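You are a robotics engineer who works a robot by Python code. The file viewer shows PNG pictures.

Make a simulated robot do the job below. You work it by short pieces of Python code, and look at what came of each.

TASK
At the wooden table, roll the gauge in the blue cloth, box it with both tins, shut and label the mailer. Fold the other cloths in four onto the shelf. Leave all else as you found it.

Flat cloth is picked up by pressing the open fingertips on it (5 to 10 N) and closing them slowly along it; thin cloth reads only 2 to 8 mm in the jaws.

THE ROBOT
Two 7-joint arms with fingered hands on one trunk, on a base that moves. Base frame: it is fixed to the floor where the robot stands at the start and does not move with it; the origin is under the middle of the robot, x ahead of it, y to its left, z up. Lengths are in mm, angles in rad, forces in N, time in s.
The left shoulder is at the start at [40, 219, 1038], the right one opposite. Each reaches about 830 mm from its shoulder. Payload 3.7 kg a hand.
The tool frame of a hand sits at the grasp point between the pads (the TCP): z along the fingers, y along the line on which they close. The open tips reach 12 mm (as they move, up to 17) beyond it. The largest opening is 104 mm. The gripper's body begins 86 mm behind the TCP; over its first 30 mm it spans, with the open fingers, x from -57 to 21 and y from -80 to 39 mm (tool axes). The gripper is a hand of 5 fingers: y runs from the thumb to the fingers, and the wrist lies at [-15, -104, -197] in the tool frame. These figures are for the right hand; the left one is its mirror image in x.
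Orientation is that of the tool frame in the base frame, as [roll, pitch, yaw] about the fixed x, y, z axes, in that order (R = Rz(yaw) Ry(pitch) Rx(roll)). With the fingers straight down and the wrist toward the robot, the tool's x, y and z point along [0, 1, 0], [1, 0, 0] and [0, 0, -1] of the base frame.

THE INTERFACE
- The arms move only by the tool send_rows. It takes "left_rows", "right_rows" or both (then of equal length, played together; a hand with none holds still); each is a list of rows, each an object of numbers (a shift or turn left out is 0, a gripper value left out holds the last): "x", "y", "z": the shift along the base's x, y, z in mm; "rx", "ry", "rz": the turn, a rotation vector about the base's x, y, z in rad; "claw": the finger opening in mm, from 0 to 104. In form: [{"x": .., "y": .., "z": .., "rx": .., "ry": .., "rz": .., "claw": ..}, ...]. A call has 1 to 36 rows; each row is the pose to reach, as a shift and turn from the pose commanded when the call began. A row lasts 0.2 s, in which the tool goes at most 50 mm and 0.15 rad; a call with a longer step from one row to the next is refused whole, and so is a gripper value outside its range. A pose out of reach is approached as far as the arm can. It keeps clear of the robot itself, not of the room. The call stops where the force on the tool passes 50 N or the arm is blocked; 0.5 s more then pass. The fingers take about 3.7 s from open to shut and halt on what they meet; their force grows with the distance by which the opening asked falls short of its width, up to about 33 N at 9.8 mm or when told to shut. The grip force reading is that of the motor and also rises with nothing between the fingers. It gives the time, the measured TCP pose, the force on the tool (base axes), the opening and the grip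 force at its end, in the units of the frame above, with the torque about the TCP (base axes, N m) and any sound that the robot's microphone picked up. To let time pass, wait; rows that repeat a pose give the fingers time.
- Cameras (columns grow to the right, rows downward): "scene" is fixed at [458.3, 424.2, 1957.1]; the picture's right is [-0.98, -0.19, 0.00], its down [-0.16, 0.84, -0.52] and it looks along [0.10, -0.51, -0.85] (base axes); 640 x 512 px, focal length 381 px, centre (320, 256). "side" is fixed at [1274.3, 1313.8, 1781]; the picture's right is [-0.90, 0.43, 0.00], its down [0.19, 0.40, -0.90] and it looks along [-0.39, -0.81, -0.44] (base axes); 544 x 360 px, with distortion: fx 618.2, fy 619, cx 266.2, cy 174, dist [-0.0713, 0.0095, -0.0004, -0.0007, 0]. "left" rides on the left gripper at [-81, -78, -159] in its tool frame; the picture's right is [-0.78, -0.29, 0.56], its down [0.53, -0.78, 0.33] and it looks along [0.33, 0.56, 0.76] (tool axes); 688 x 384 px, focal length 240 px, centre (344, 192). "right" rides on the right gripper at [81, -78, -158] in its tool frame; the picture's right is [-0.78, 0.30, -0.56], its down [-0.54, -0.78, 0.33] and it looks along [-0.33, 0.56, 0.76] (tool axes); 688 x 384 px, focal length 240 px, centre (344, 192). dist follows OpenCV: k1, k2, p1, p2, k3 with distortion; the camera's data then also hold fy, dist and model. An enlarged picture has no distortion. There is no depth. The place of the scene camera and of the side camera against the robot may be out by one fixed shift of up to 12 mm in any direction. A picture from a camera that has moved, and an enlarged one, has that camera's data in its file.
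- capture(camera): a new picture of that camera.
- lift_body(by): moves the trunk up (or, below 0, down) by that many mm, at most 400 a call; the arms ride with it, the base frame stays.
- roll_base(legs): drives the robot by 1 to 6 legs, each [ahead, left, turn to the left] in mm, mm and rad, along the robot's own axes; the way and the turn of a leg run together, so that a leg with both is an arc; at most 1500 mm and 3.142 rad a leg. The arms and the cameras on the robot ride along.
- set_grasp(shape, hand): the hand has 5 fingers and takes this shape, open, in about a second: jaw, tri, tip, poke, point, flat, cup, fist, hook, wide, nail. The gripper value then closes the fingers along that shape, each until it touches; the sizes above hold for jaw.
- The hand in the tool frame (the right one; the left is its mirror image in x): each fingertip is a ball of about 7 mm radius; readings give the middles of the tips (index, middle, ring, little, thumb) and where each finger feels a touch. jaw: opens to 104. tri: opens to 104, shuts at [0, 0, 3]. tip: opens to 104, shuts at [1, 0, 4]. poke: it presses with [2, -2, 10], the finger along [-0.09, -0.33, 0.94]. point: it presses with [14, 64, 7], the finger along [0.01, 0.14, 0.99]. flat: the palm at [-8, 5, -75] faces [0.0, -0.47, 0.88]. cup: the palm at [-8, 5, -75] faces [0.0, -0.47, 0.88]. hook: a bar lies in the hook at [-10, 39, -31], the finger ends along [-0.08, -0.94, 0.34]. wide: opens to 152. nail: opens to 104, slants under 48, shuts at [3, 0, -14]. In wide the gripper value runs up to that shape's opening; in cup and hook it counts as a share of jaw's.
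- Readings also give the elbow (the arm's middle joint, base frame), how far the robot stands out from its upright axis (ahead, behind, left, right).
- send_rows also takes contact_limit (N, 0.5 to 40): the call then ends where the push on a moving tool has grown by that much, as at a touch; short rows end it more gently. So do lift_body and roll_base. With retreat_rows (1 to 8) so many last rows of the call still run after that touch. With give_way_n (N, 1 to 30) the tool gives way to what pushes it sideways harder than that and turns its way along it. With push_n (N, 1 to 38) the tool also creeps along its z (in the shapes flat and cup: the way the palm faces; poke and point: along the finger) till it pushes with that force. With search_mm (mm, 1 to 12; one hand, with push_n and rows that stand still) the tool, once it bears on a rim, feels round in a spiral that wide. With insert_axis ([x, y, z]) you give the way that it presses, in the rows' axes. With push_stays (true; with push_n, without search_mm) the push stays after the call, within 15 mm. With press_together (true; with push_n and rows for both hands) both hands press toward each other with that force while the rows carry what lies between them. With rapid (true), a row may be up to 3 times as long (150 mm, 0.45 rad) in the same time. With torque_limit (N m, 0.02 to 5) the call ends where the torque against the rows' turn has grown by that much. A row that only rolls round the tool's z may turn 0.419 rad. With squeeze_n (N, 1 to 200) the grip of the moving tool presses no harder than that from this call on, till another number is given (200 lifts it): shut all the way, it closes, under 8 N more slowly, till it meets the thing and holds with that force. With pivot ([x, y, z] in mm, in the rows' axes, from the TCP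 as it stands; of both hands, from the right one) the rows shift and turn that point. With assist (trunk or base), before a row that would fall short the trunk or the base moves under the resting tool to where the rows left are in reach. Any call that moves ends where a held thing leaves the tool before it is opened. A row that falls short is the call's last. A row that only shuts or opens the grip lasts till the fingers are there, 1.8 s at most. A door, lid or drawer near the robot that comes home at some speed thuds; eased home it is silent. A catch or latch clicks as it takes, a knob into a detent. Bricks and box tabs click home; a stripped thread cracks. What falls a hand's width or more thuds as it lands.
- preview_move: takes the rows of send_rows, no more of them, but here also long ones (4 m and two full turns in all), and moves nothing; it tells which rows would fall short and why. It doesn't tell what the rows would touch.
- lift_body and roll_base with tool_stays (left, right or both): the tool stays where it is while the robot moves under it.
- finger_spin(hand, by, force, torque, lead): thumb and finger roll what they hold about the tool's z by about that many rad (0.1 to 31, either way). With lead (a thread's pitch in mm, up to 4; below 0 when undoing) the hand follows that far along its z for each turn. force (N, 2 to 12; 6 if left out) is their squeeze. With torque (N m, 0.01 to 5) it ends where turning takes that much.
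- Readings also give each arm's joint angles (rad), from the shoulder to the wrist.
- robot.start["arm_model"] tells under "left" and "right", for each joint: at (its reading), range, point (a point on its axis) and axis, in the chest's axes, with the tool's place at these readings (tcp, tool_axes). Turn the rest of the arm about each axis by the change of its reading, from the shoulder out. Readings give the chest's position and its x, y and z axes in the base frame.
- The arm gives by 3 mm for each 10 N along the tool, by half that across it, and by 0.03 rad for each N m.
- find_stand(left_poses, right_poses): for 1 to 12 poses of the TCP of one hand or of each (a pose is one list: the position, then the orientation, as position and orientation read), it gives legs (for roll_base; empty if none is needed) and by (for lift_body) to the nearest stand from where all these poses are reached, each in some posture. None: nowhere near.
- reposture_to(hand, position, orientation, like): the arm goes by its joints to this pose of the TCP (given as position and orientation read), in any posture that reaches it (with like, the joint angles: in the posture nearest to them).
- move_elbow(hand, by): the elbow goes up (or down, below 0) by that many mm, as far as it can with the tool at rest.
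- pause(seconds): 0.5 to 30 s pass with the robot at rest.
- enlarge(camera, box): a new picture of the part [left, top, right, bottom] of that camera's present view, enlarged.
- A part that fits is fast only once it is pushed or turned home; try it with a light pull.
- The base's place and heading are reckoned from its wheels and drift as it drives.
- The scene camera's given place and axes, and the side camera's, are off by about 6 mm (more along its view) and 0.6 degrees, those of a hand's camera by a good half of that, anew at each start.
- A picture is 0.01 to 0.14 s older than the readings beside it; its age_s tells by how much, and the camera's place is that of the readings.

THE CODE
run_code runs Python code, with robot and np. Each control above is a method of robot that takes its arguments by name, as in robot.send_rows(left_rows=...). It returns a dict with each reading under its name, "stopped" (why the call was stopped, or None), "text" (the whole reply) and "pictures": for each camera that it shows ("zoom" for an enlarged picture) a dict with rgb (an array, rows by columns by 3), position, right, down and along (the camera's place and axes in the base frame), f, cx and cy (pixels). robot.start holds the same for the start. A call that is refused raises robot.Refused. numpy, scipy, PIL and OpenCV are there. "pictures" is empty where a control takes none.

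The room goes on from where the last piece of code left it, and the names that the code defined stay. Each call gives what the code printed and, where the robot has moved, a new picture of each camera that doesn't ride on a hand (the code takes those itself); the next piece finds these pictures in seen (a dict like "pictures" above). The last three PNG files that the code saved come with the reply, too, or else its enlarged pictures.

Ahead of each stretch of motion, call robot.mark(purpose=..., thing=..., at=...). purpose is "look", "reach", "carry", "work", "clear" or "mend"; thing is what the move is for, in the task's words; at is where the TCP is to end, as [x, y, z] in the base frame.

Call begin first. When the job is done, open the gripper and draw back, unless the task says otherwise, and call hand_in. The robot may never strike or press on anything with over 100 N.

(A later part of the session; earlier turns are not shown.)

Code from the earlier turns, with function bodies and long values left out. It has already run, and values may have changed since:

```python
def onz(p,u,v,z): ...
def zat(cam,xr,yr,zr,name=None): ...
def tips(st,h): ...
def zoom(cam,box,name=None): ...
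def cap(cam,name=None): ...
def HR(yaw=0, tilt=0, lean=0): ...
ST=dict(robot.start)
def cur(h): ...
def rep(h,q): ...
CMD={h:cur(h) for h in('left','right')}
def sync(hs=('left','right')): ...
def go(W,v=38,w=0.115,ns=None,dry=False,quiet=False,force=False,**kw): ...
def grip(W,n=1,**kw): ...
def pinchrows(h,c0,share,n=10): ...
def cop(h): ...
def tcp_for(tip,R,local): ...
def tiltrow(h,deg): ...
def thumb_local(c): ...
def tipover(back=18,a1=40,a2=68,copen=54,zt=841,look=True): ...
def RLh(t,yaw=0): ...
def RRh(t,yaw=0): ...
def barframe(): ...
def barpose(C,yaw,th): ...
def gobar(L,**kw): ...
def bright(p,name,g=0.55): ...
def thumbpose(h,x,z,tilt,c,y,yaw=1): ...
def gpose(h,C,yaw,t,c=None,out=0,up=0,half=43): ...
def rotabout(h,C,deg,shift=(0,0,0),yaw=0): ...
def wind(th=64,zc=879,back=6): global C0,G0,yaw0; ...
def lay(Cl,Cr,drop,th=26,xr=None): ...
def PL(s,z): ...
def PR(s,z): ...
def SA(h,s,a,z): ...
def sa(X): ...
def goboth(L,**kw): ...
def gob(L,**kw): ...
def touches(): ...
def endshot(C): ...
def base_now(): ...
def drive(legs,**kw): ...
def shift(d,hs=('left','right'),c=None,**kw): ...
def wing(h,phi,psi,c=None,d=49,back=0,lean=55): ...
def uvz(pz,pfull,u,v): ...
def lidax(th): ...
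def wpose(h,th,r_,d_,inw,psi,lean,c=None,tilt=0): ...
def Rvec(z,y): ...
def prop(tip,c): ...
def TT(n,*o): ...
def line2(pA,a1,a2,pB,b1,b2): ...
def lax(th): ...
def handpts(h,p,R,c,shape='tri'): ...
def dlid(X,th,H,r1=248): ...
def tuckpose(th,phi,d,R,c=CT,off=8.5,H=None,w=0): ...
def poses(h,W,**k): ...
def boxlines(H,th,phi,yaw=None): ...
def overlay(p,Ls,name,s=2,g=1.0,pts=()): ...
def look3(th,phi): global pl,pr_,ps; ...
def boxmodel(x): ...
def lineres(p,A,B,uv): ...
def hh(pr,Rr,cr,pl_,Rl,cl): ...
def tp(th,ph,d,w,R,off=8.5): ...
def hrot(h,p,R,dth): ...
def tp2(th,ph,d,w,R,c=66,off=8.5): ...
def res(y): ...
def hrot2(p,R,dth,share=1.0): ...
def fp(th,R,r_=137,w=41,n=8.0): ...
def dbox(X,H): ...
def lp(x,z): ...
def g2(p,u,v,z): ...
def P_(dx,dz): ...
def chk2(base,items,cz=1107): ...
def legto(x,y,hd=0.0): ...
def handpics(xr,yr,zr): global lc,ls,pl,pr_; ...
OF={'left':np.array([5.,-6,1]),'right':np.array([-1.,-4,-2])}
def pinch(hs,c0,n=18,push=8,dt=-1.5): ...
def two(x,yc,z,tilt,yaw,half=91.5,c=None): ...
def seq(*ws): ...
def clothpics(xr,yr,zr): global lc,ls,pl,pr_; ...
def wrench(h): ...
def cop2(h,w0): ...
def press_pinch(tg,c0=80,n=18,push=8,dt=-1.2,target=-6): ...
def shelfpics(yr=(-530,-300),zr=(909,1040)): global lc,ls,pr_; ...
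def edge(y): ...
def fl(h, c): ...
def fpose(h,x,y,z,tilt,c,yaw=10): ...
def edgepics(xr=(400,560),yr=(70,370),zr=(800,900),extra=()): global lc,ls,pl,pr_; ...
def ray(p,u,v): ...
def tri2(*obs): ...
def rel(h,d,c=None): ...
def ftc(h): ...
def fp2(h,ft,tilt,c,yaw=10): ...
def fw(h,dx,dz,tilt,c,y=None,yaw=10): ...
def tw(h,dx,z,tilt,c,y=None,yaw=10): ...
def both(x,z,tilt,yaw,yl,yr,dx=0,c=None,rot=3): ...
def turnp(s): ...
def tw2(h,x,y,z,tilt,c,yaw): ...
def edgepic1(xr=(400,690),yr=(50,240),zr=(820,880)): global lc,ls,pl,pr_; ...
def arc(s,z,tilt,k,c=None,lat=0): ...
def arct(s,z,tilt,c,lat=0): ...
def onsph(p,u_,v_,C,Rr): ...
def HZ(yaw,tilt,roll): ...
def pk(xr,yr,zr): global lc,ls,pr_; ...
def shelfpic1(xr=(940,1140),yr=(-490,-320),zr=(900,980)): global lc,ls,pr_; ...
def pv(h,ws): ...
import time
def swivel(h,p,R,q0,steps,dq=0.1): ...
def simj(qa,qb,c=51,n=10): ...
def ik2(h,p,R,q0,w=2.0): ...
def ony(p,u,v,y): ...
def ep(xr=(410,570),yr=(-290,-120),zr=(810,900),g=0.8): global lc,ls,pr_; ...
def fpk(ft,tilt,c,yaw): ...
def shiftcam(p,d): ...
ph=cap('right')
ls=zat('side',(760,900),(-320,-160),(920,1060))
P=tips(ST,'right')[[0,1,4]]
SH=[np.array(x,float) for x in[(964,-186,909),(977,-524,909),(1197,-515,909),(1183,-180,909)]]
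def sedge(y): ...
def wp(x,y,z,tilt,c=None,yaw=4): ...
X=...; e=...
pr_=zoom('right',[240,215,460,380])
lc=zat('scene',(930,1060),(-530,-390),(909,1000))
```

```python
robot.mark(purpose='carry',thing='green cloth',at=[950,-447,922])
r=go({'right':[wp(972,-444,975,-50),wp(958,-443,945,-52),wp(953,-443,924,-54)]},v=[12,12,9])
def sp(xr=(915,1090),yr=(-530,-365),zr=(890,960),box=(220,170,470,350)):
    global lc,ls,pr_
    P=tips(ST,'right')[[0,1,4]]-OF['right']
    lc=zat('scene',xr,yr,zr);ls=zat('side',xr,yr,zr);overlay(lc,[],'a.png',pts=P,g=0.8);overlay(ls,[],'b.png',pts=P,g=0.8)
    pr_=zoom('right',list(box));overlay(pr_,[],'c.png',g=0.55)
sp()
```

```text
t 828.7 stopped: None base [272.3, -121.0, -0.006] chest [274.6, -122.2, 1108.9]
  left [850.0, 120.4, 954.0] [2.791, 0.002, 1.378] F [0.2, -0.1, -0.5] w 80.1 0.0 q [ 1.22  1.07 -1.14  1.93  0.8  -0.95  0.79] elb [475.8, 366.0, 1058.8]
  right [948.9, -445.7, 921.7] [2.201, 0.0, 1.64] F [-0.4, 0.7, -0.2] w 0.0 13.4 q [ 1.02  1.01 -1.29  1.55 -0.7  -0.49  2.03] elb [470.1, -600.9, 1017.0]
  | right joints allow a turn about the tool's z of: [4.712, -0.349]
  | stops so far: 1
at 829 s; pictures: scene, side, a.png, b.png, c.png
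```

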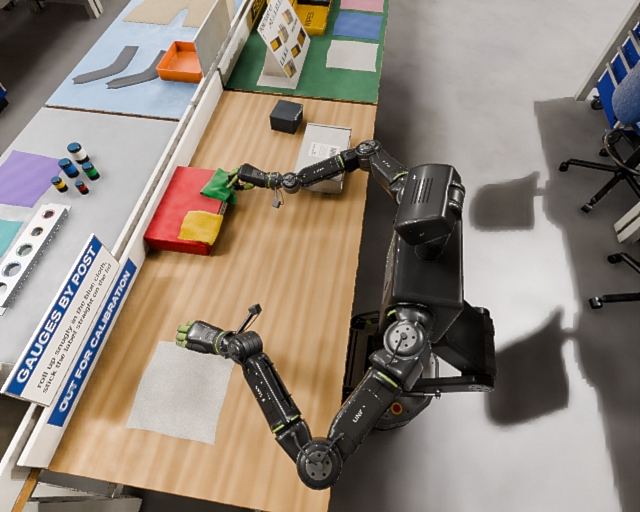

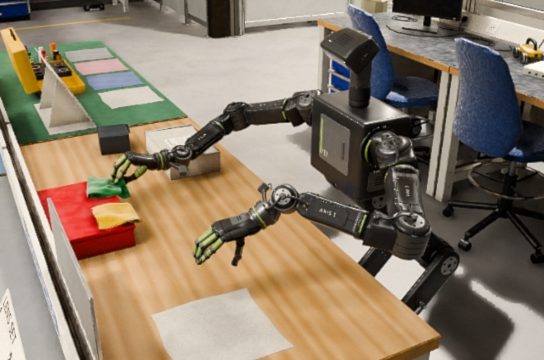

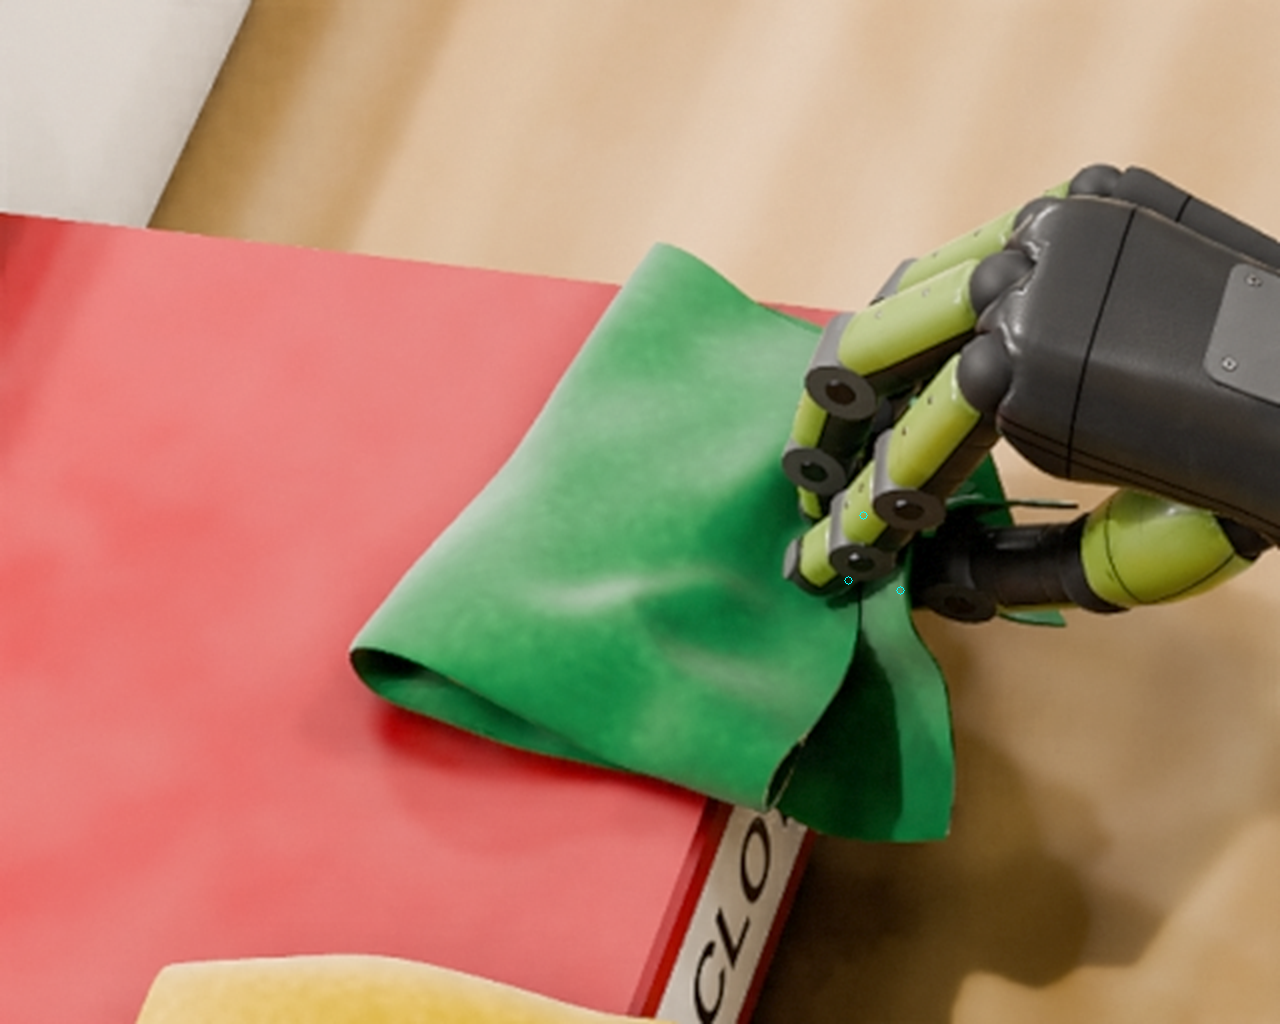

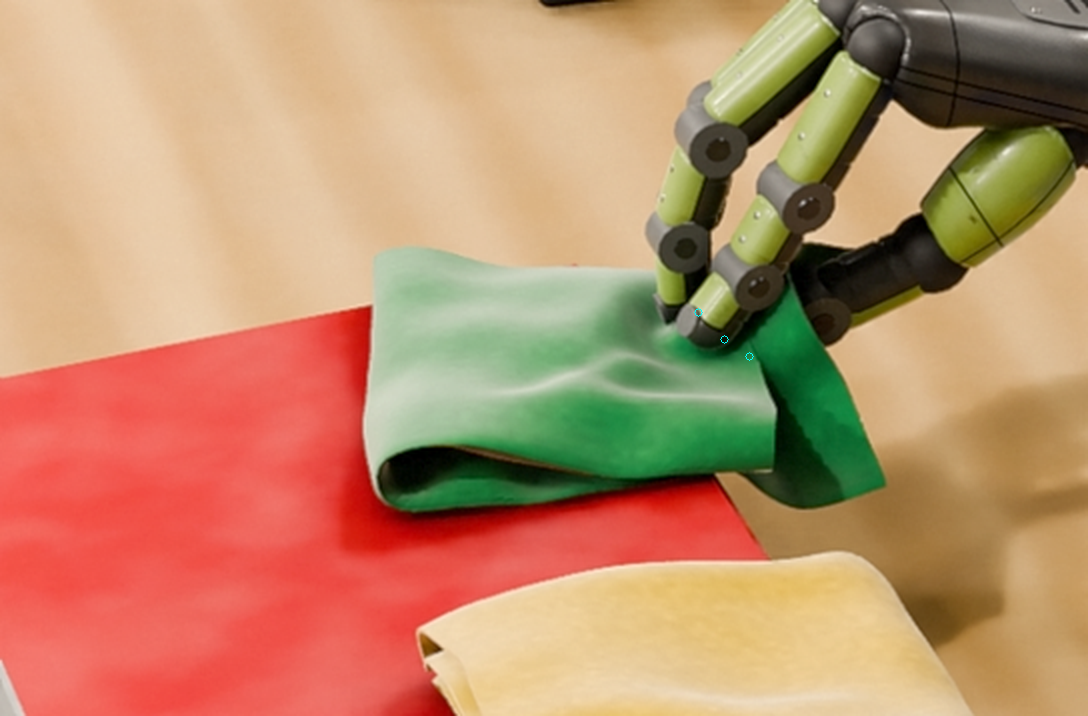

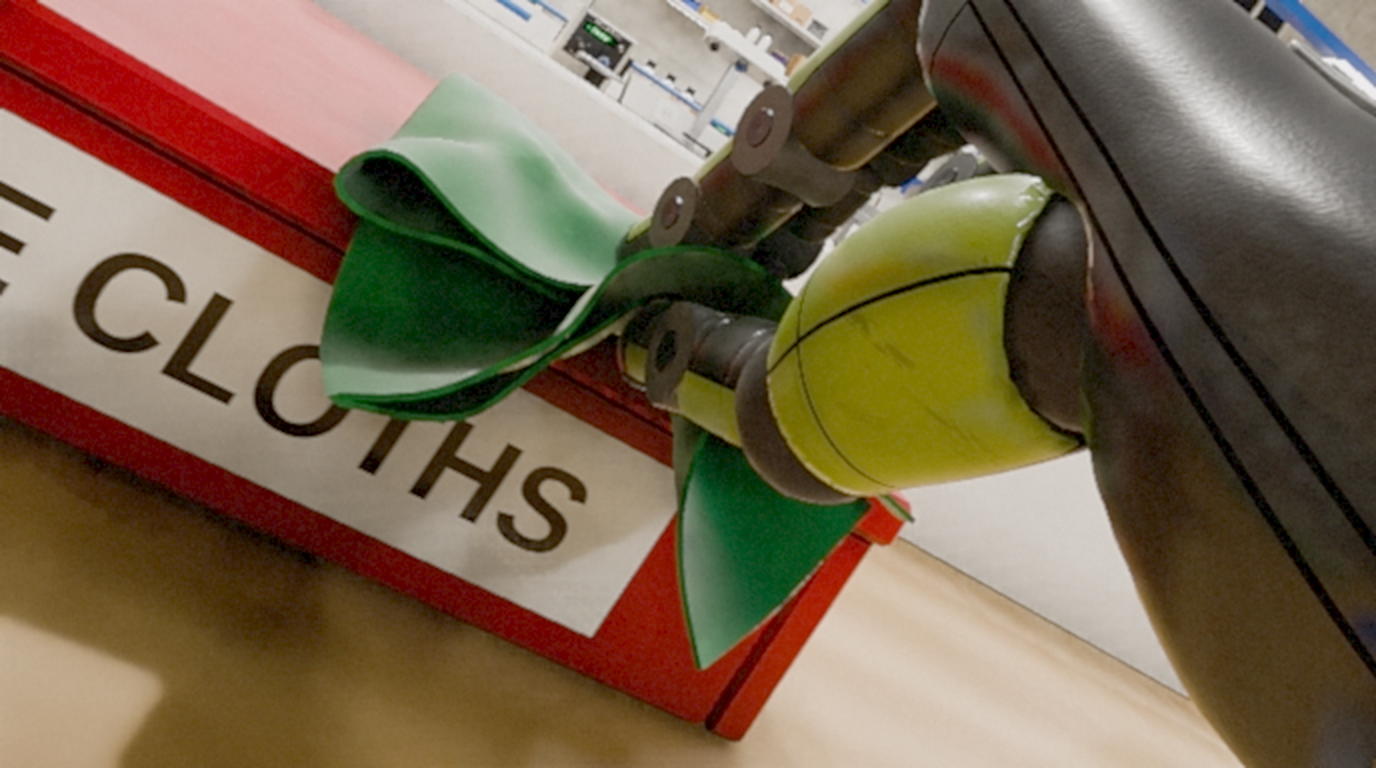

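```python
for nm,a,b in[('fold2 left',(352,655),(378,478)),('fold2 right',(657,243),(378,254)),('short L',(765,808),(773,472)),('long L',(948,838),(885,485))]:
    X,e=tri2((lc,*a),(ls,*b));print(nm,X.round(),e)
ph=shiftcam(pr_,OF['right'])
print('flap',tri2((lc,1064,625),(ph,702,668)))
print('longL',tri2((lc,948,838),(ph,333,400)))
print('shortL',tri2((lc,765,808),(ph,338,185)))
print('hem corner',tri2((lc,1078,505),(ph,912,520)))
print([onz(lc,1078/2,505/2,z).round() for z in(900,915,930)])
print(cur('right')[0]-OF['right'])
```

```text
fold2 left [1055. -392.  924.] [0.3, 0.3]
fold2 right [1030. -522.  925.] [0.1, 0.1]
short L [ 959. -377.  911.] [0.7, 0.7]
long L [ 926. -392.  893.] [0.4, 0.4]
flap (array([ 927.35, -471.85,  872.88]), [0.2, 0.2])
longL (array([ 928.6 , -395.55,  884.44]), [1.9, 1.9])
shortL (array([ 961.42, -379.89,  904.52]), [2.5, 2.5])
hem corner (array([ 916.  , -476.44,  914.56]), [3.4, 3.4])
[array([ 923., -485.,  900.]), array([ 917., -472.,  915.]), array([ 910., -459.,  930.])]
[ 952.9 -442.2  924.2]
at 829 s; pictures: none, as the robot has not moved
```

```python
def fpw(x,y,z,tilt,c,yaw):
    R=HR(yaw,tilt,0);return (tcp_for(np.array([x,y,z])+OF['right'],R,fl('right',c)),R,c)
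w1=wp(970,-446,927,-54,None,13);f=w1[0]+w1[1]@fl('right',0)-OF['right'];print(f)
W={'right':[wp(960,-444,925,-54,None,10),w1,fpw(f[0]+2,f[1],f[2]-1,-50,26,12),fpw(f[0]+6,f[1],f[2]+4,-42,56,9),fpw(f[0]+16,f[1],f[2]+10,-32,84,6)]}
for w in W['right']: print(w[0].round(),(w[0]+w[1]@thumb_local(w[2] or 0)-OF['right']).round())
robot.mark(purpose='carry',thing='green cloth',at=[float(x) for x in W['right'][-1][0].round()])
r=go(W,ns=[2,2,5,5,5],v=20)
sp(xr=(915,1100))
```

```text
[ 977.44 -446.85  930.77]
[ 956. -448.  922.] [ 958. -444.  917.]
[ 966. -450.  924.] [ 968. -446.  919.]
[ 960. -451.  914.] [ 953. -450.  899.]
[ 951. -452.  911.] [ 931. -453.  888.]
[ 946. -452.  915.] [ 910. -453.  889.]
t 833.1 stopped: None base [272.3, -121.0, -0.006] chest [275.2, -122.0, 1111.3]
  left [850.0, 120.5, 954.0] [2.791, 0.002, 1.378] F [0.1, 0.1, -0.4] w 80.1 0.2 q [ 1.21  1.07 -1.14  1.93  0.79 -0.94  0.8 ] elb [476.0, 366.0, 1060.0]
  right [946.0, -452.3, 915.2] [2.583, 0.0, 1.676] F [-0.2, 0.7, -0.5] w 85.7 0.0 q [ 1.74  0.97 -2.1   1.5   0.15 -0.35  1.68] elb [502.1, -594.9, 1134.8]
  | right joints allow a turn about the tool's z of: [2.793, -1.745]
  | stops so far: 1
at 834 s; pictures: scene, side, a.png, b.png, c.png
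```

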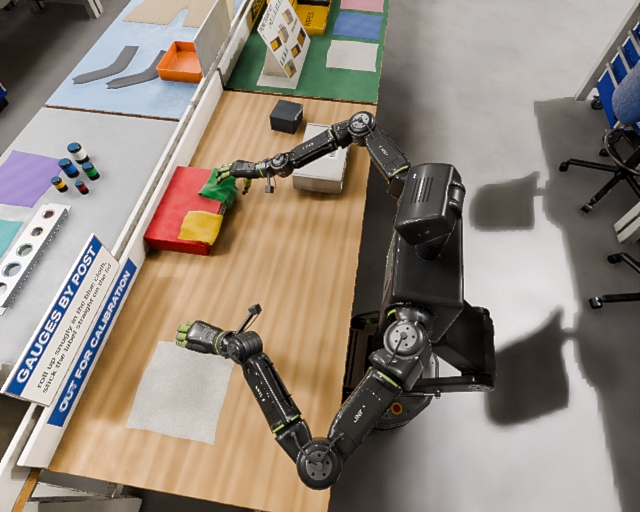

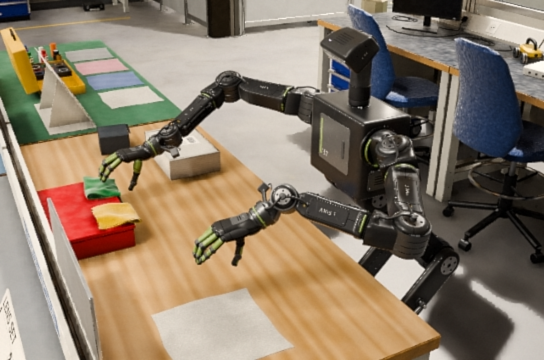

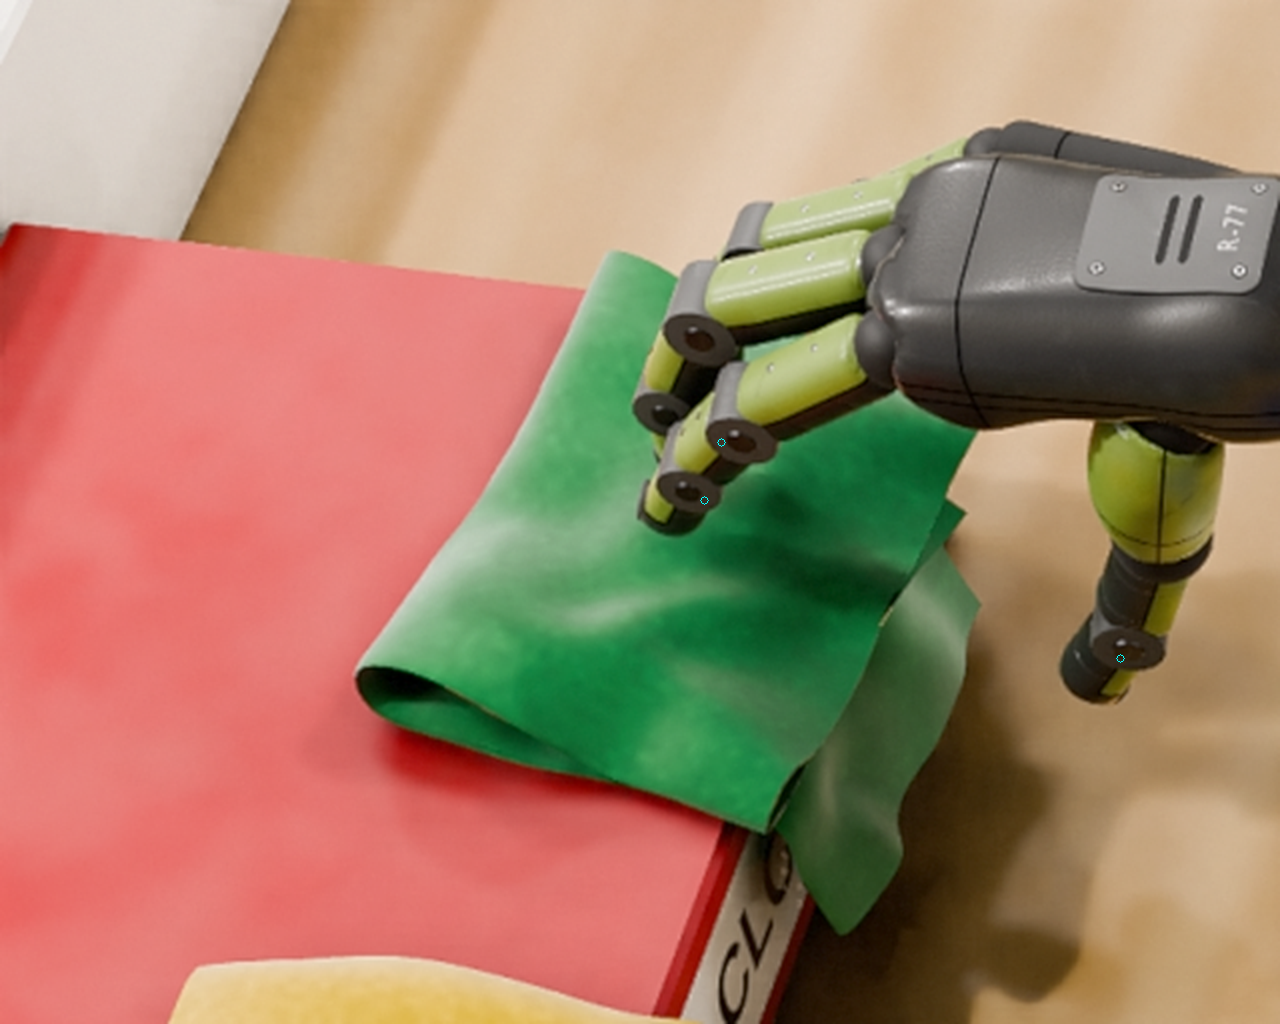

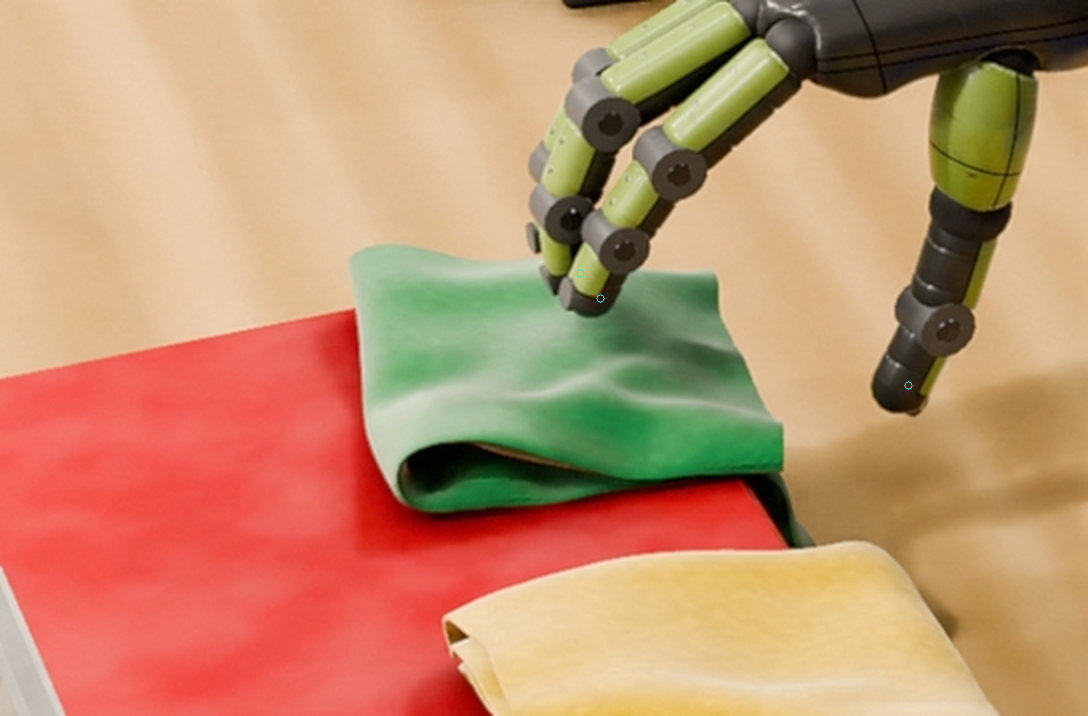

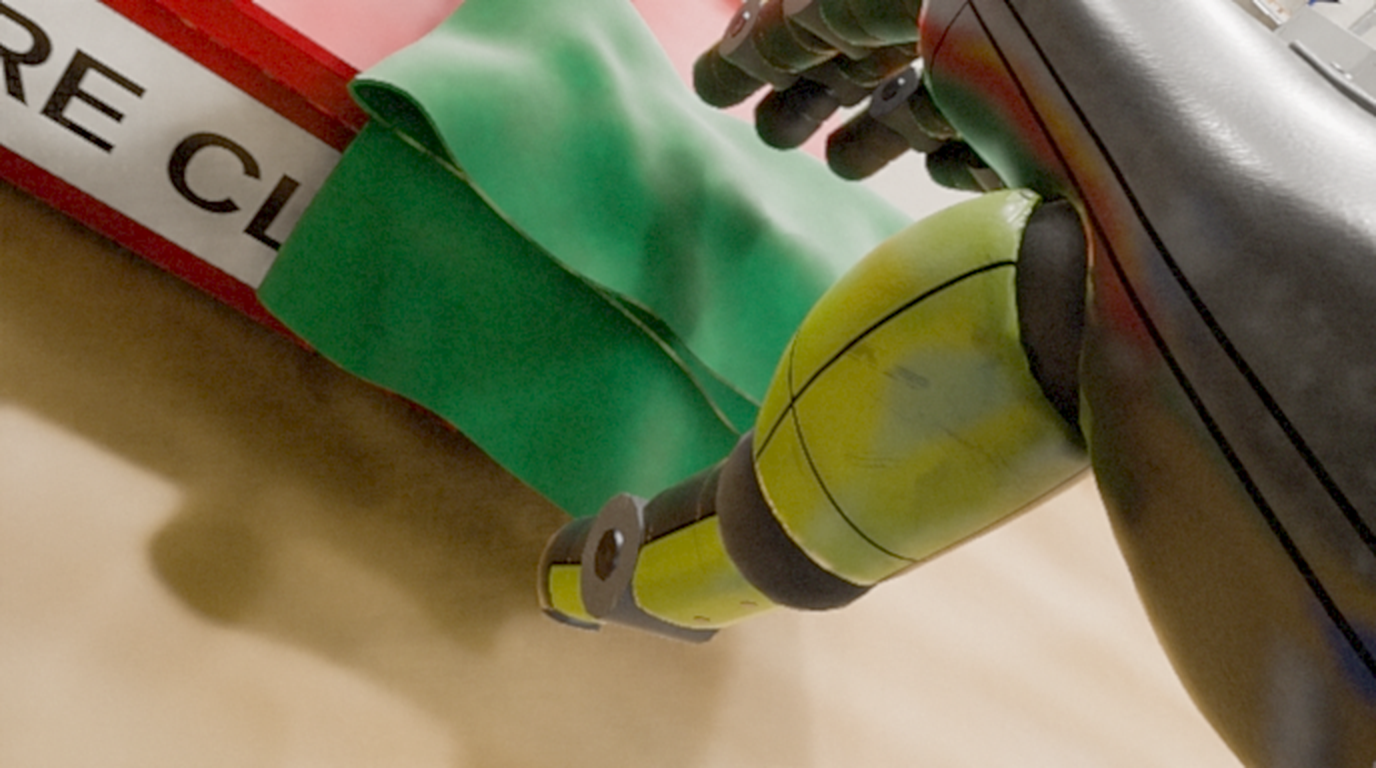

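```python
X,e=tri2((lc,1093,672),(ls,898,385));print('thumb',X.round(1),e,(tips(ST,'right')[4]-X).round(1))
for nm,a,b in[('fold2 left',(357,682),(400,480)),('fold2 right',(610,252),(352,258)),('short L',(765,830),(783,470))]:
    X,e=tri2((lc,*a),(ls,*b));print(nm,X.round(),e)
ph=shiftcam(pr_,OF['right'])
print('longL',tri2((lc,843,935),(ph,258,292)))
print('shortL',tri2((lc,765,830),(ph,352,88)))
print([ony(ls,716,273,y).round() for y in(-500,-510,-520)])
pr_=cap('right');overlay(pr_,[],'c.png',g=0.6)
lc=zat('scene',(925,1010),(-525,-365),(860,925));overlay(lc,[],'a.png',g=0.6)
```

```text
thumb [ 913.3 -445.1  892.9] [0.7, 0.7] [ -7.9 -11.3  -6.5]
fold2 left [1058. -385.  925.] [0.2, 0.2]
fold2 right [1045. -518.  928.] [0.1, 0.1]
short L [ 962. -371.  913.] [0.0, 0.0]
longL (array([ 960.07, -386.46,  854.58]), [2.1, 2.1])
shortL (array([ 965.89, -377.41,  901.95]), [1.4, 1.4])
[array([ 950., -500.,  911.]), array([ 948., -510.,  906.]), array([ 946., -520.,  902.])]
at 834 s; pictures: c.png, a.png
```

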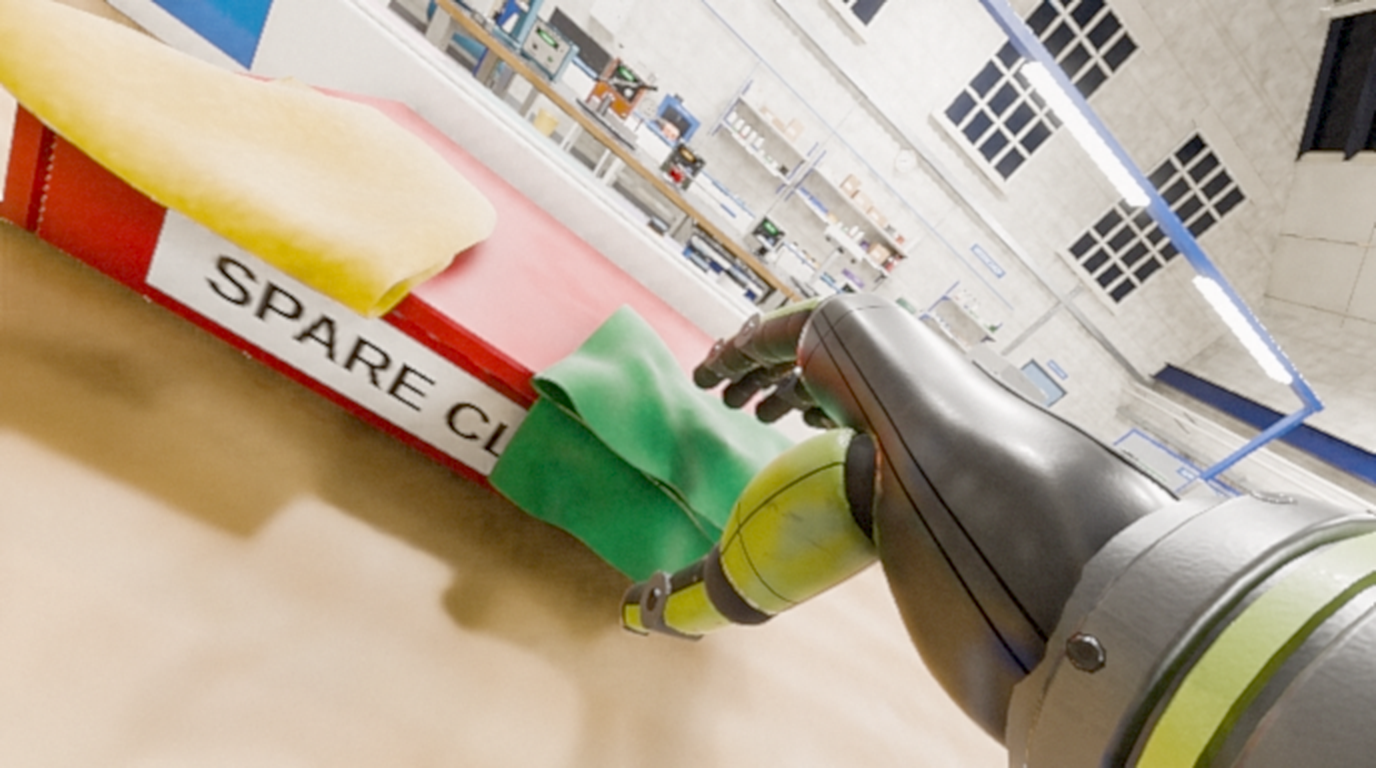

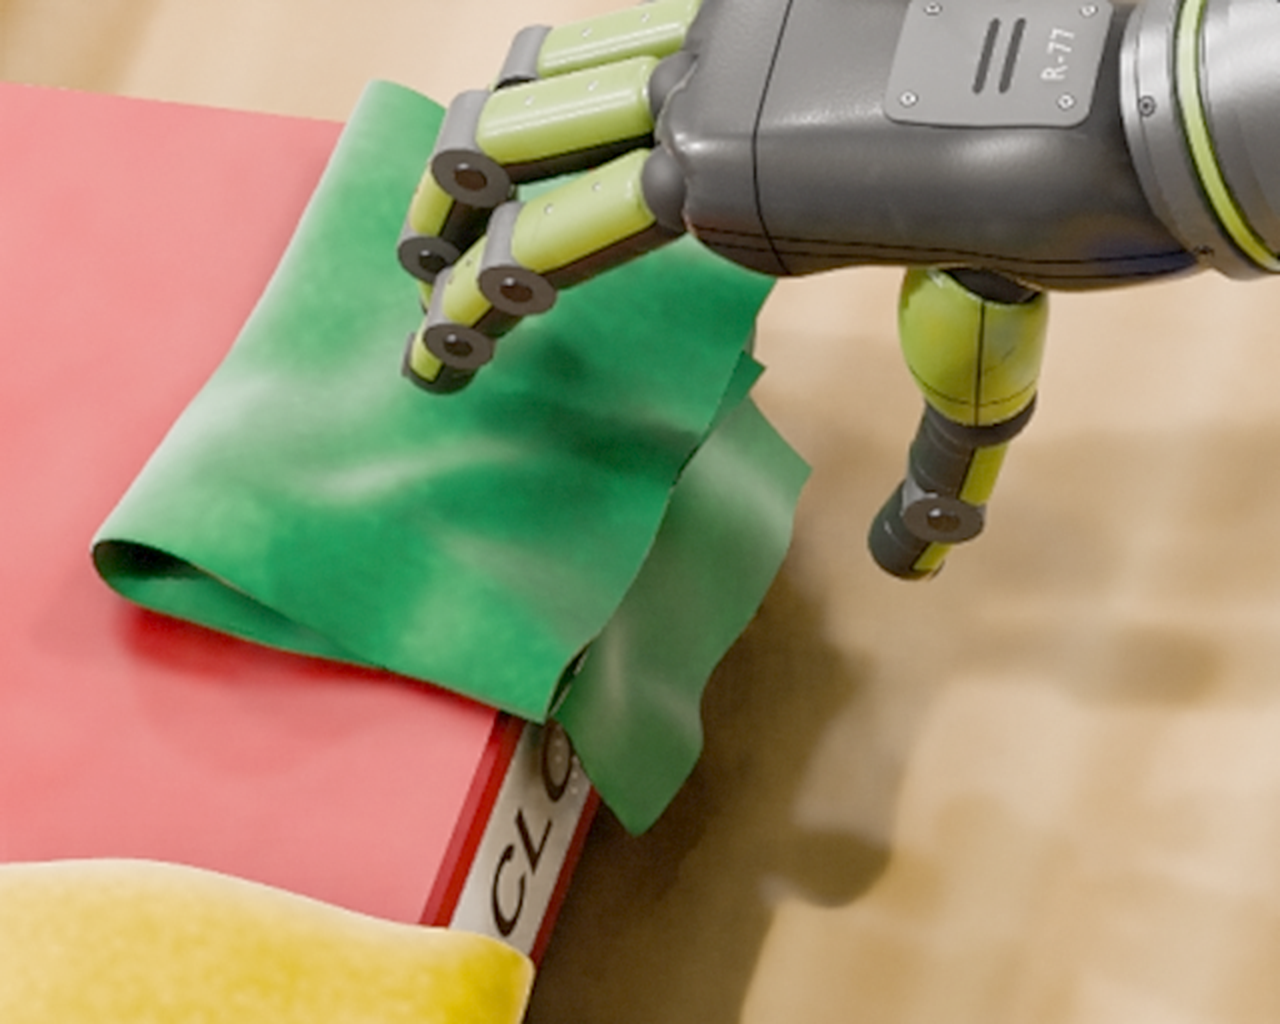

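```python
OF['right']=np.array([-7.5,-9,-5.])
f0=CMD['right'][0]+CMD['right'][1]@fl('right',84)-OF['right'];print(f0)
robot.mark(purpose='mend',thing='green cloth',at=[975,-452,897])
r=go({'right':[fpw(1000,-443,930,-31,84,5),fpw(1000,-443,914,-31,84,5)]},v=[8,3],contact_limit=2.5)
f1=CMD['right'][0]+CMD['right'][1]@fl('right',84)-OF['right'];print(f1,tips(ST,'right').round(1))
```

```text
[ 996.94 -441.35  943.27]
t 835.8 stopped: stopped in row 8 (right hand): the force on the tool changed by as much as was asked; the commanded pose now lies on the row's line, as far along as the tool got base [272.3, -121.0, -0.006] chest [274.9, -121.8, 1111.3]
  left [850.0, 120.6, 954.0] [2.791, 0.002, 1.378] F [0.1, 0.0, -0.4] w 80.1 0.0 q [ 1.21  1.07 -1.14  1.93  0.8  -0.94  0.8 ] elb [476.0, 366.0, 1060.0]
  right [947.8, -452.5, 890.8] [2.595, 0.0, 1.663] F [-0.5, 1.1, 1.3] w 86.0 0.0 q [ 1.66  0.96 -2.05  1.47  0.1  -0.36  1.71] elb [506.9, -591.2, 1118.9]
  | right joints allow a turn about the tool's z of: [2.618, -1.745]
  | stops so far: 1
  | stopped in row 8 (right hand): the force on the tool changed by as much as was asked; the commanded pose now lies on the row's line, as far along as the tool got
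[ 999.19 -441.95  918.38] [[ 991.8 -442.4  913.8]
 [ 992.1 -459.2  912.8]
 [ 991.6 -476.6  915.9]
 [ 985.5 -491.6  930.8]
 [ 906.8 -456.1  862.5]]
at 836 s; pictures: scene, side
```

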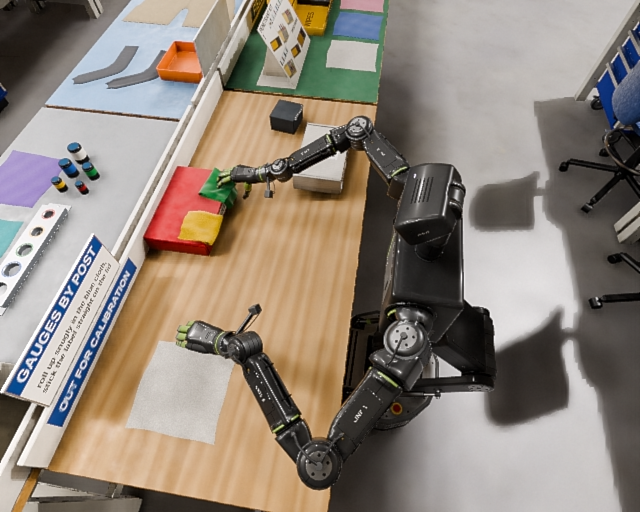

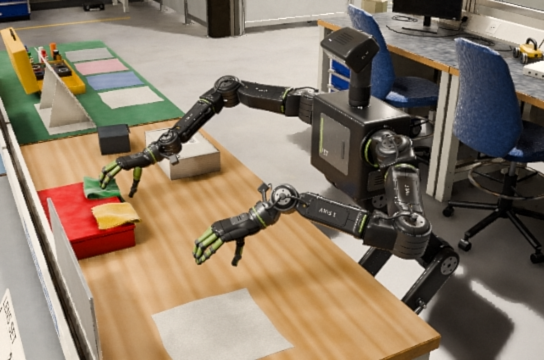

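```python
OF['right']=np.array([-7.5,-10,-6.5])
r=go({'right':[rel('right',[28,1,-0.5])]},v=7)
sp(xr=(925,1110))
```

```text
t 837.2 stopped: None base [272.3, -121.0, -0.006] chest [275.2, -121.8, 1111.3]
  left [850.0, 120.7, 954.0] [2.791, 0.002, 1.378] F [0.2, 0.1, -0.6] w 80.1 0.0 q [ 1.21  1.07 -1.14  1.93  0.79 -0.94  0.8 ] elb [476.0, 366.0, 1060.0]
  right [975.9, -452.0, 891.0] [2.597, 0.0, 1.663] F [-0.7, 0.8, 0.9] w 85.1 0.1 q [ 1.64  0.87 -2.05  1.33  0.15 -0.29  1.7 ] elb [528.2, -574.1, 1118.0]
  | right joints allow a turn about the tool's z of: [2.269, -1.222]
  | stops so far: 1
at 838 s; pictures: scene, side, a.png, b.png, c.png
```

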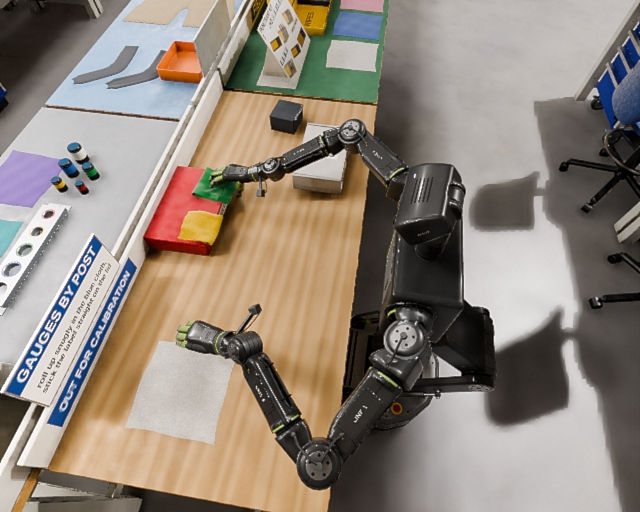

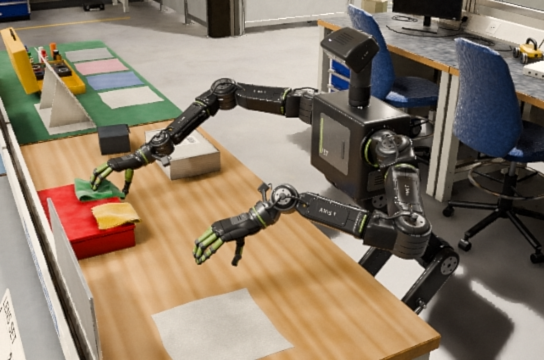

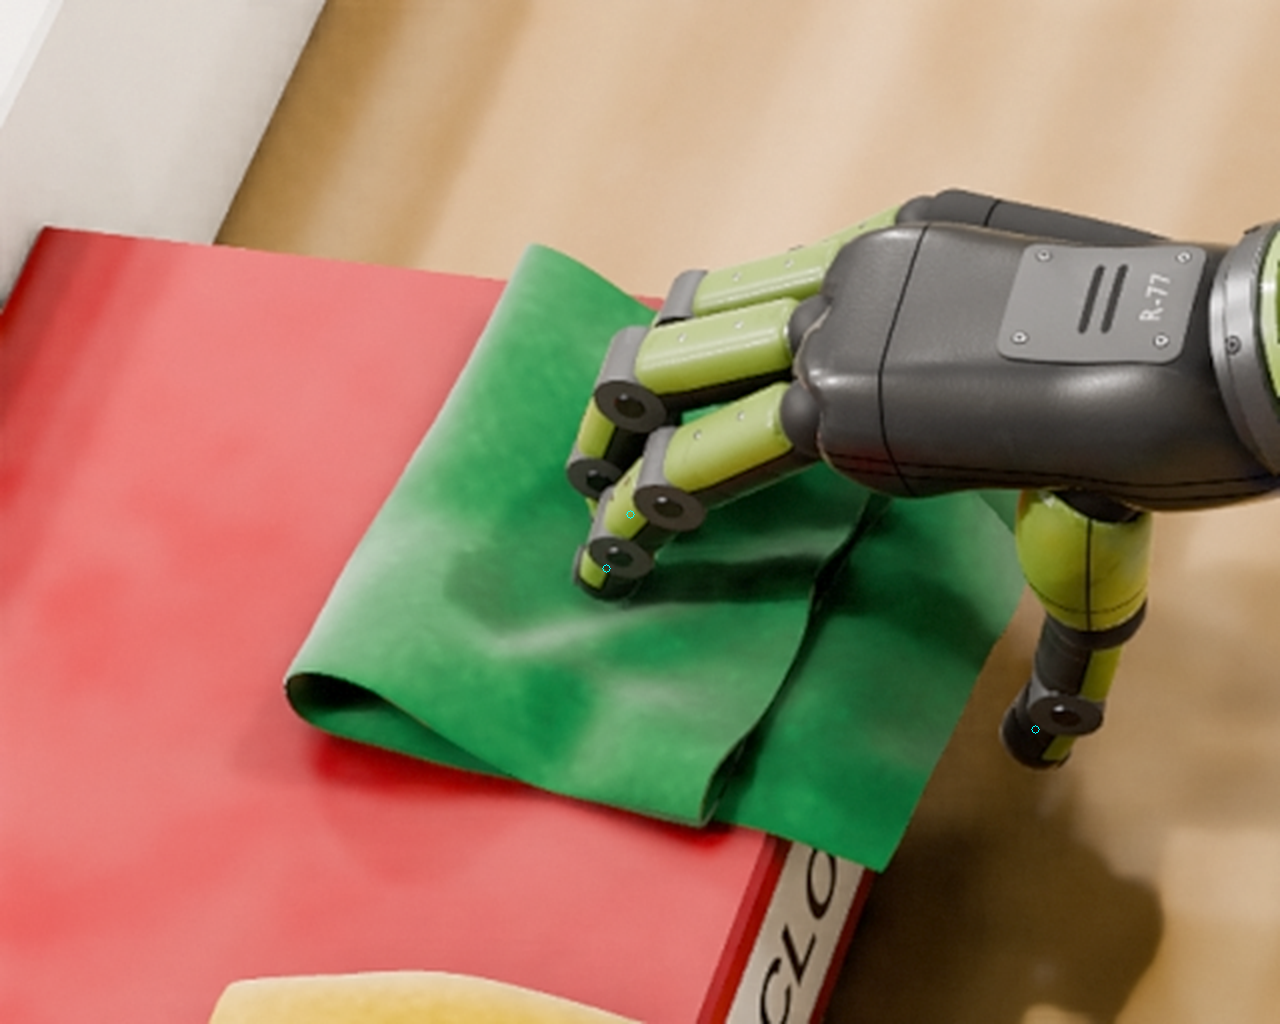

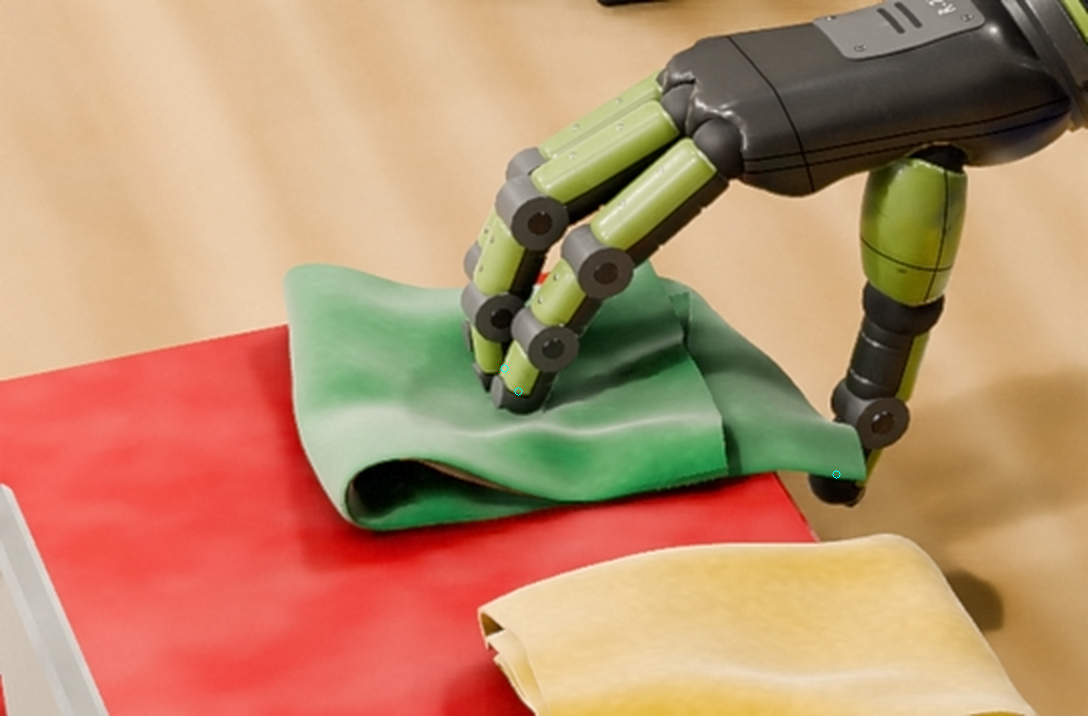

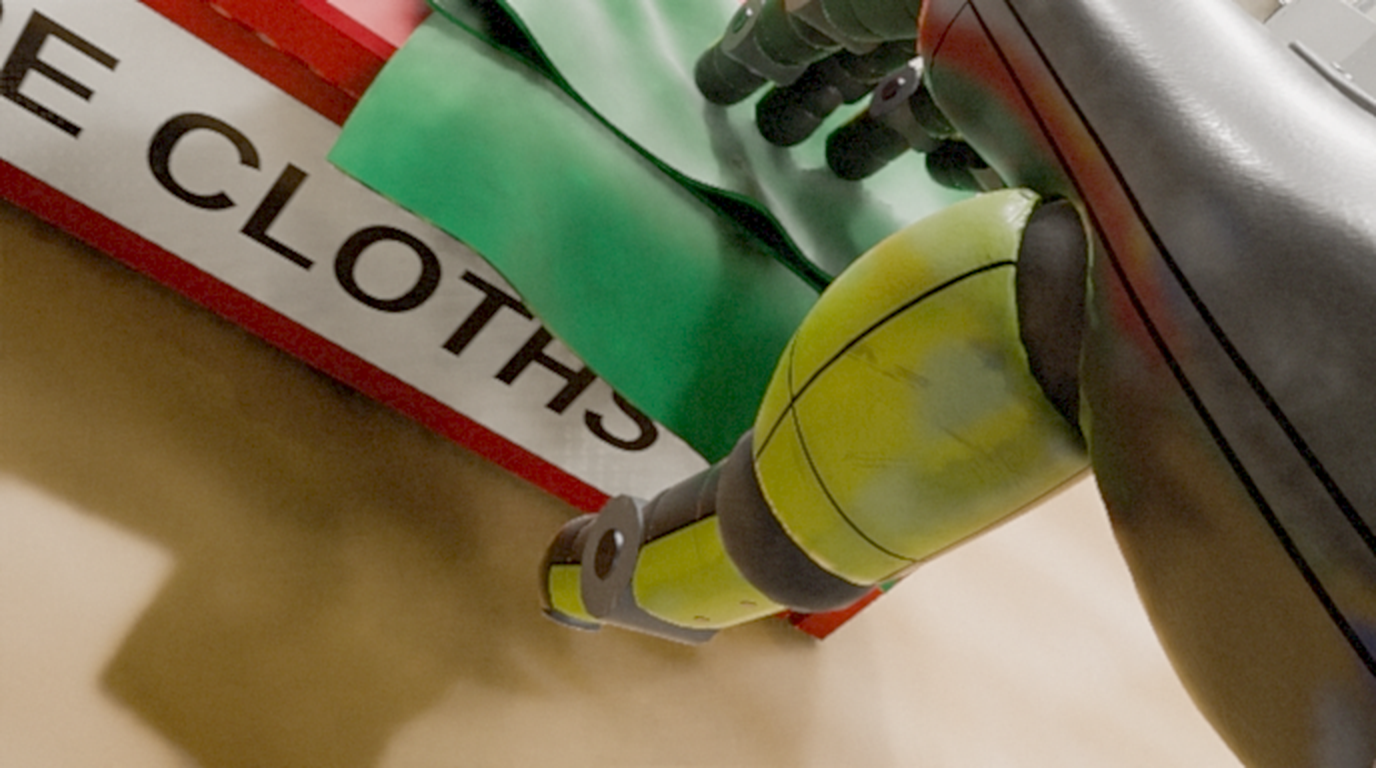

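```python
for nm,a,b in[('fold2 left',(285,685),(346,495)),('short L',(703,826),(725,473)),('long L',(885,872),(865,480))]:
    X,e=tri2((lc,*a),(ls,*b));print(nm,X.round(),e)
print([onz(lc,1020/2,590/2,z).round() for z in(885,895)],[onz(lc,960/2,700/2,z).round() for z in(895,905)],onz(lc,815/2,585/2,918).round())
pv('right',[wp(962,-445,925,-52,None,6)[:2],wp(985,-445,1060,-35)[:2],wp(975,-445,1150,-22)[:2],wp(1010,-445,1120,-25)[:2],wp(1092,-445,1025,-33)[:2],wp(1040,-445,1010,-40)[:2],wp(975,-445,930,-52)[:2]])
```

```text
fold2 left [1082. -382.  925.] [0.3, 0.3]
short L [ 985. -370.  915.] [0.6, 0.6]
long L [ 948. -374.  903.] [0.4, 0.4]
[array([ 951., -472.,  885.]), array([ 947., -464.,  895.])] [array([ 950., -430.,  895.]), array([ 946., -422.,  905.])] [ 981. -438.  918.]
every row is in reach
right fingertips at the last pose, as now bent (base frame): [[1001.0, -447.0, 959.0], [1002.0, -464.0, 959.0], [1000.0, -482.0, 962.0], [989.0, -496.0, 972.0], [939.0, -457.0, 882.0]]
at 838 s; pictures: scene, side
```

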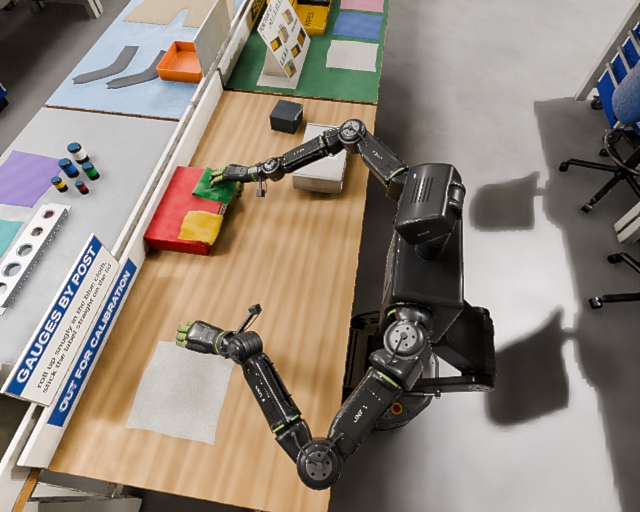

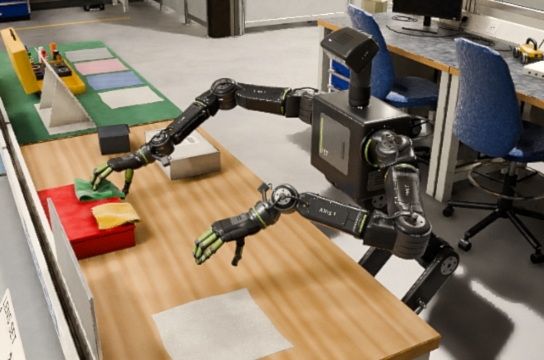

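```python
robot.mark(purpose='mend',thing='green cloth',at=[958,-441,917])
W={'right':[tw2('right',946,-440,878,-38,76,5),tw2('right',959,-432,884,-46,62,5),tw2('right',961,-431,911,-48,32,5),tw2('right',961,-431,917,-50,12,5),tw2('right',961,-431,919,-50,0,5),tw2('right',961,-431,919,-50,0,5)]}
for w in W['right']: print(w[0].round(),(w[0]+w[1]@fl('right',w[2])-OF['right']).round())
r=go(W,ns=[2,3,6,4,3,1],squeeze_n=16)
sp(xr=(925,1110))
```

```text
[ 973. -447.  902.] [1018. -436.  933.]
[ 976. -440.  907.] [1013. -430.  939.]
[ 967. -440.  924.] [ 993. -431.  945.]
[ 960. -440.  923.] [ 979. -432.  937.]
[ 956. -441.  920.] [ 971. -433.  930.]
[ 956. -441.  920.] [ 971. -433.  930.]
t 842.4 stopped: None base [272.3, -121.0, -0.006] chest [275.1, -122.0, 1111.3]
  left [850.0, 120.5, 954.1] [2.791, 0.002, 1.378] F [0.2, -0.1, -0.4] w 80.1 0.0 q [ 1.21  1.07 -1.14  1.93  0.79 -0.94  0.8 ] elb [476.0, 366.0, 1060.0]
  right [956.8, -441.3, 920.5] [2.276, -0.007, 1.654] F [0.1, 0.5, -0.3] w 0.0 16.0 q [ 1.21  1.   -1.5   1.52 -0.56 -0.48  2.02] elb [484.9, -599.9, 1046.1]
  | right joints allow a turn about the tool's z of: [3.84, -0.349]
  | stops so far: 1
at 842 s; pictures: scene, side, a.png, b.png, c.png
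```

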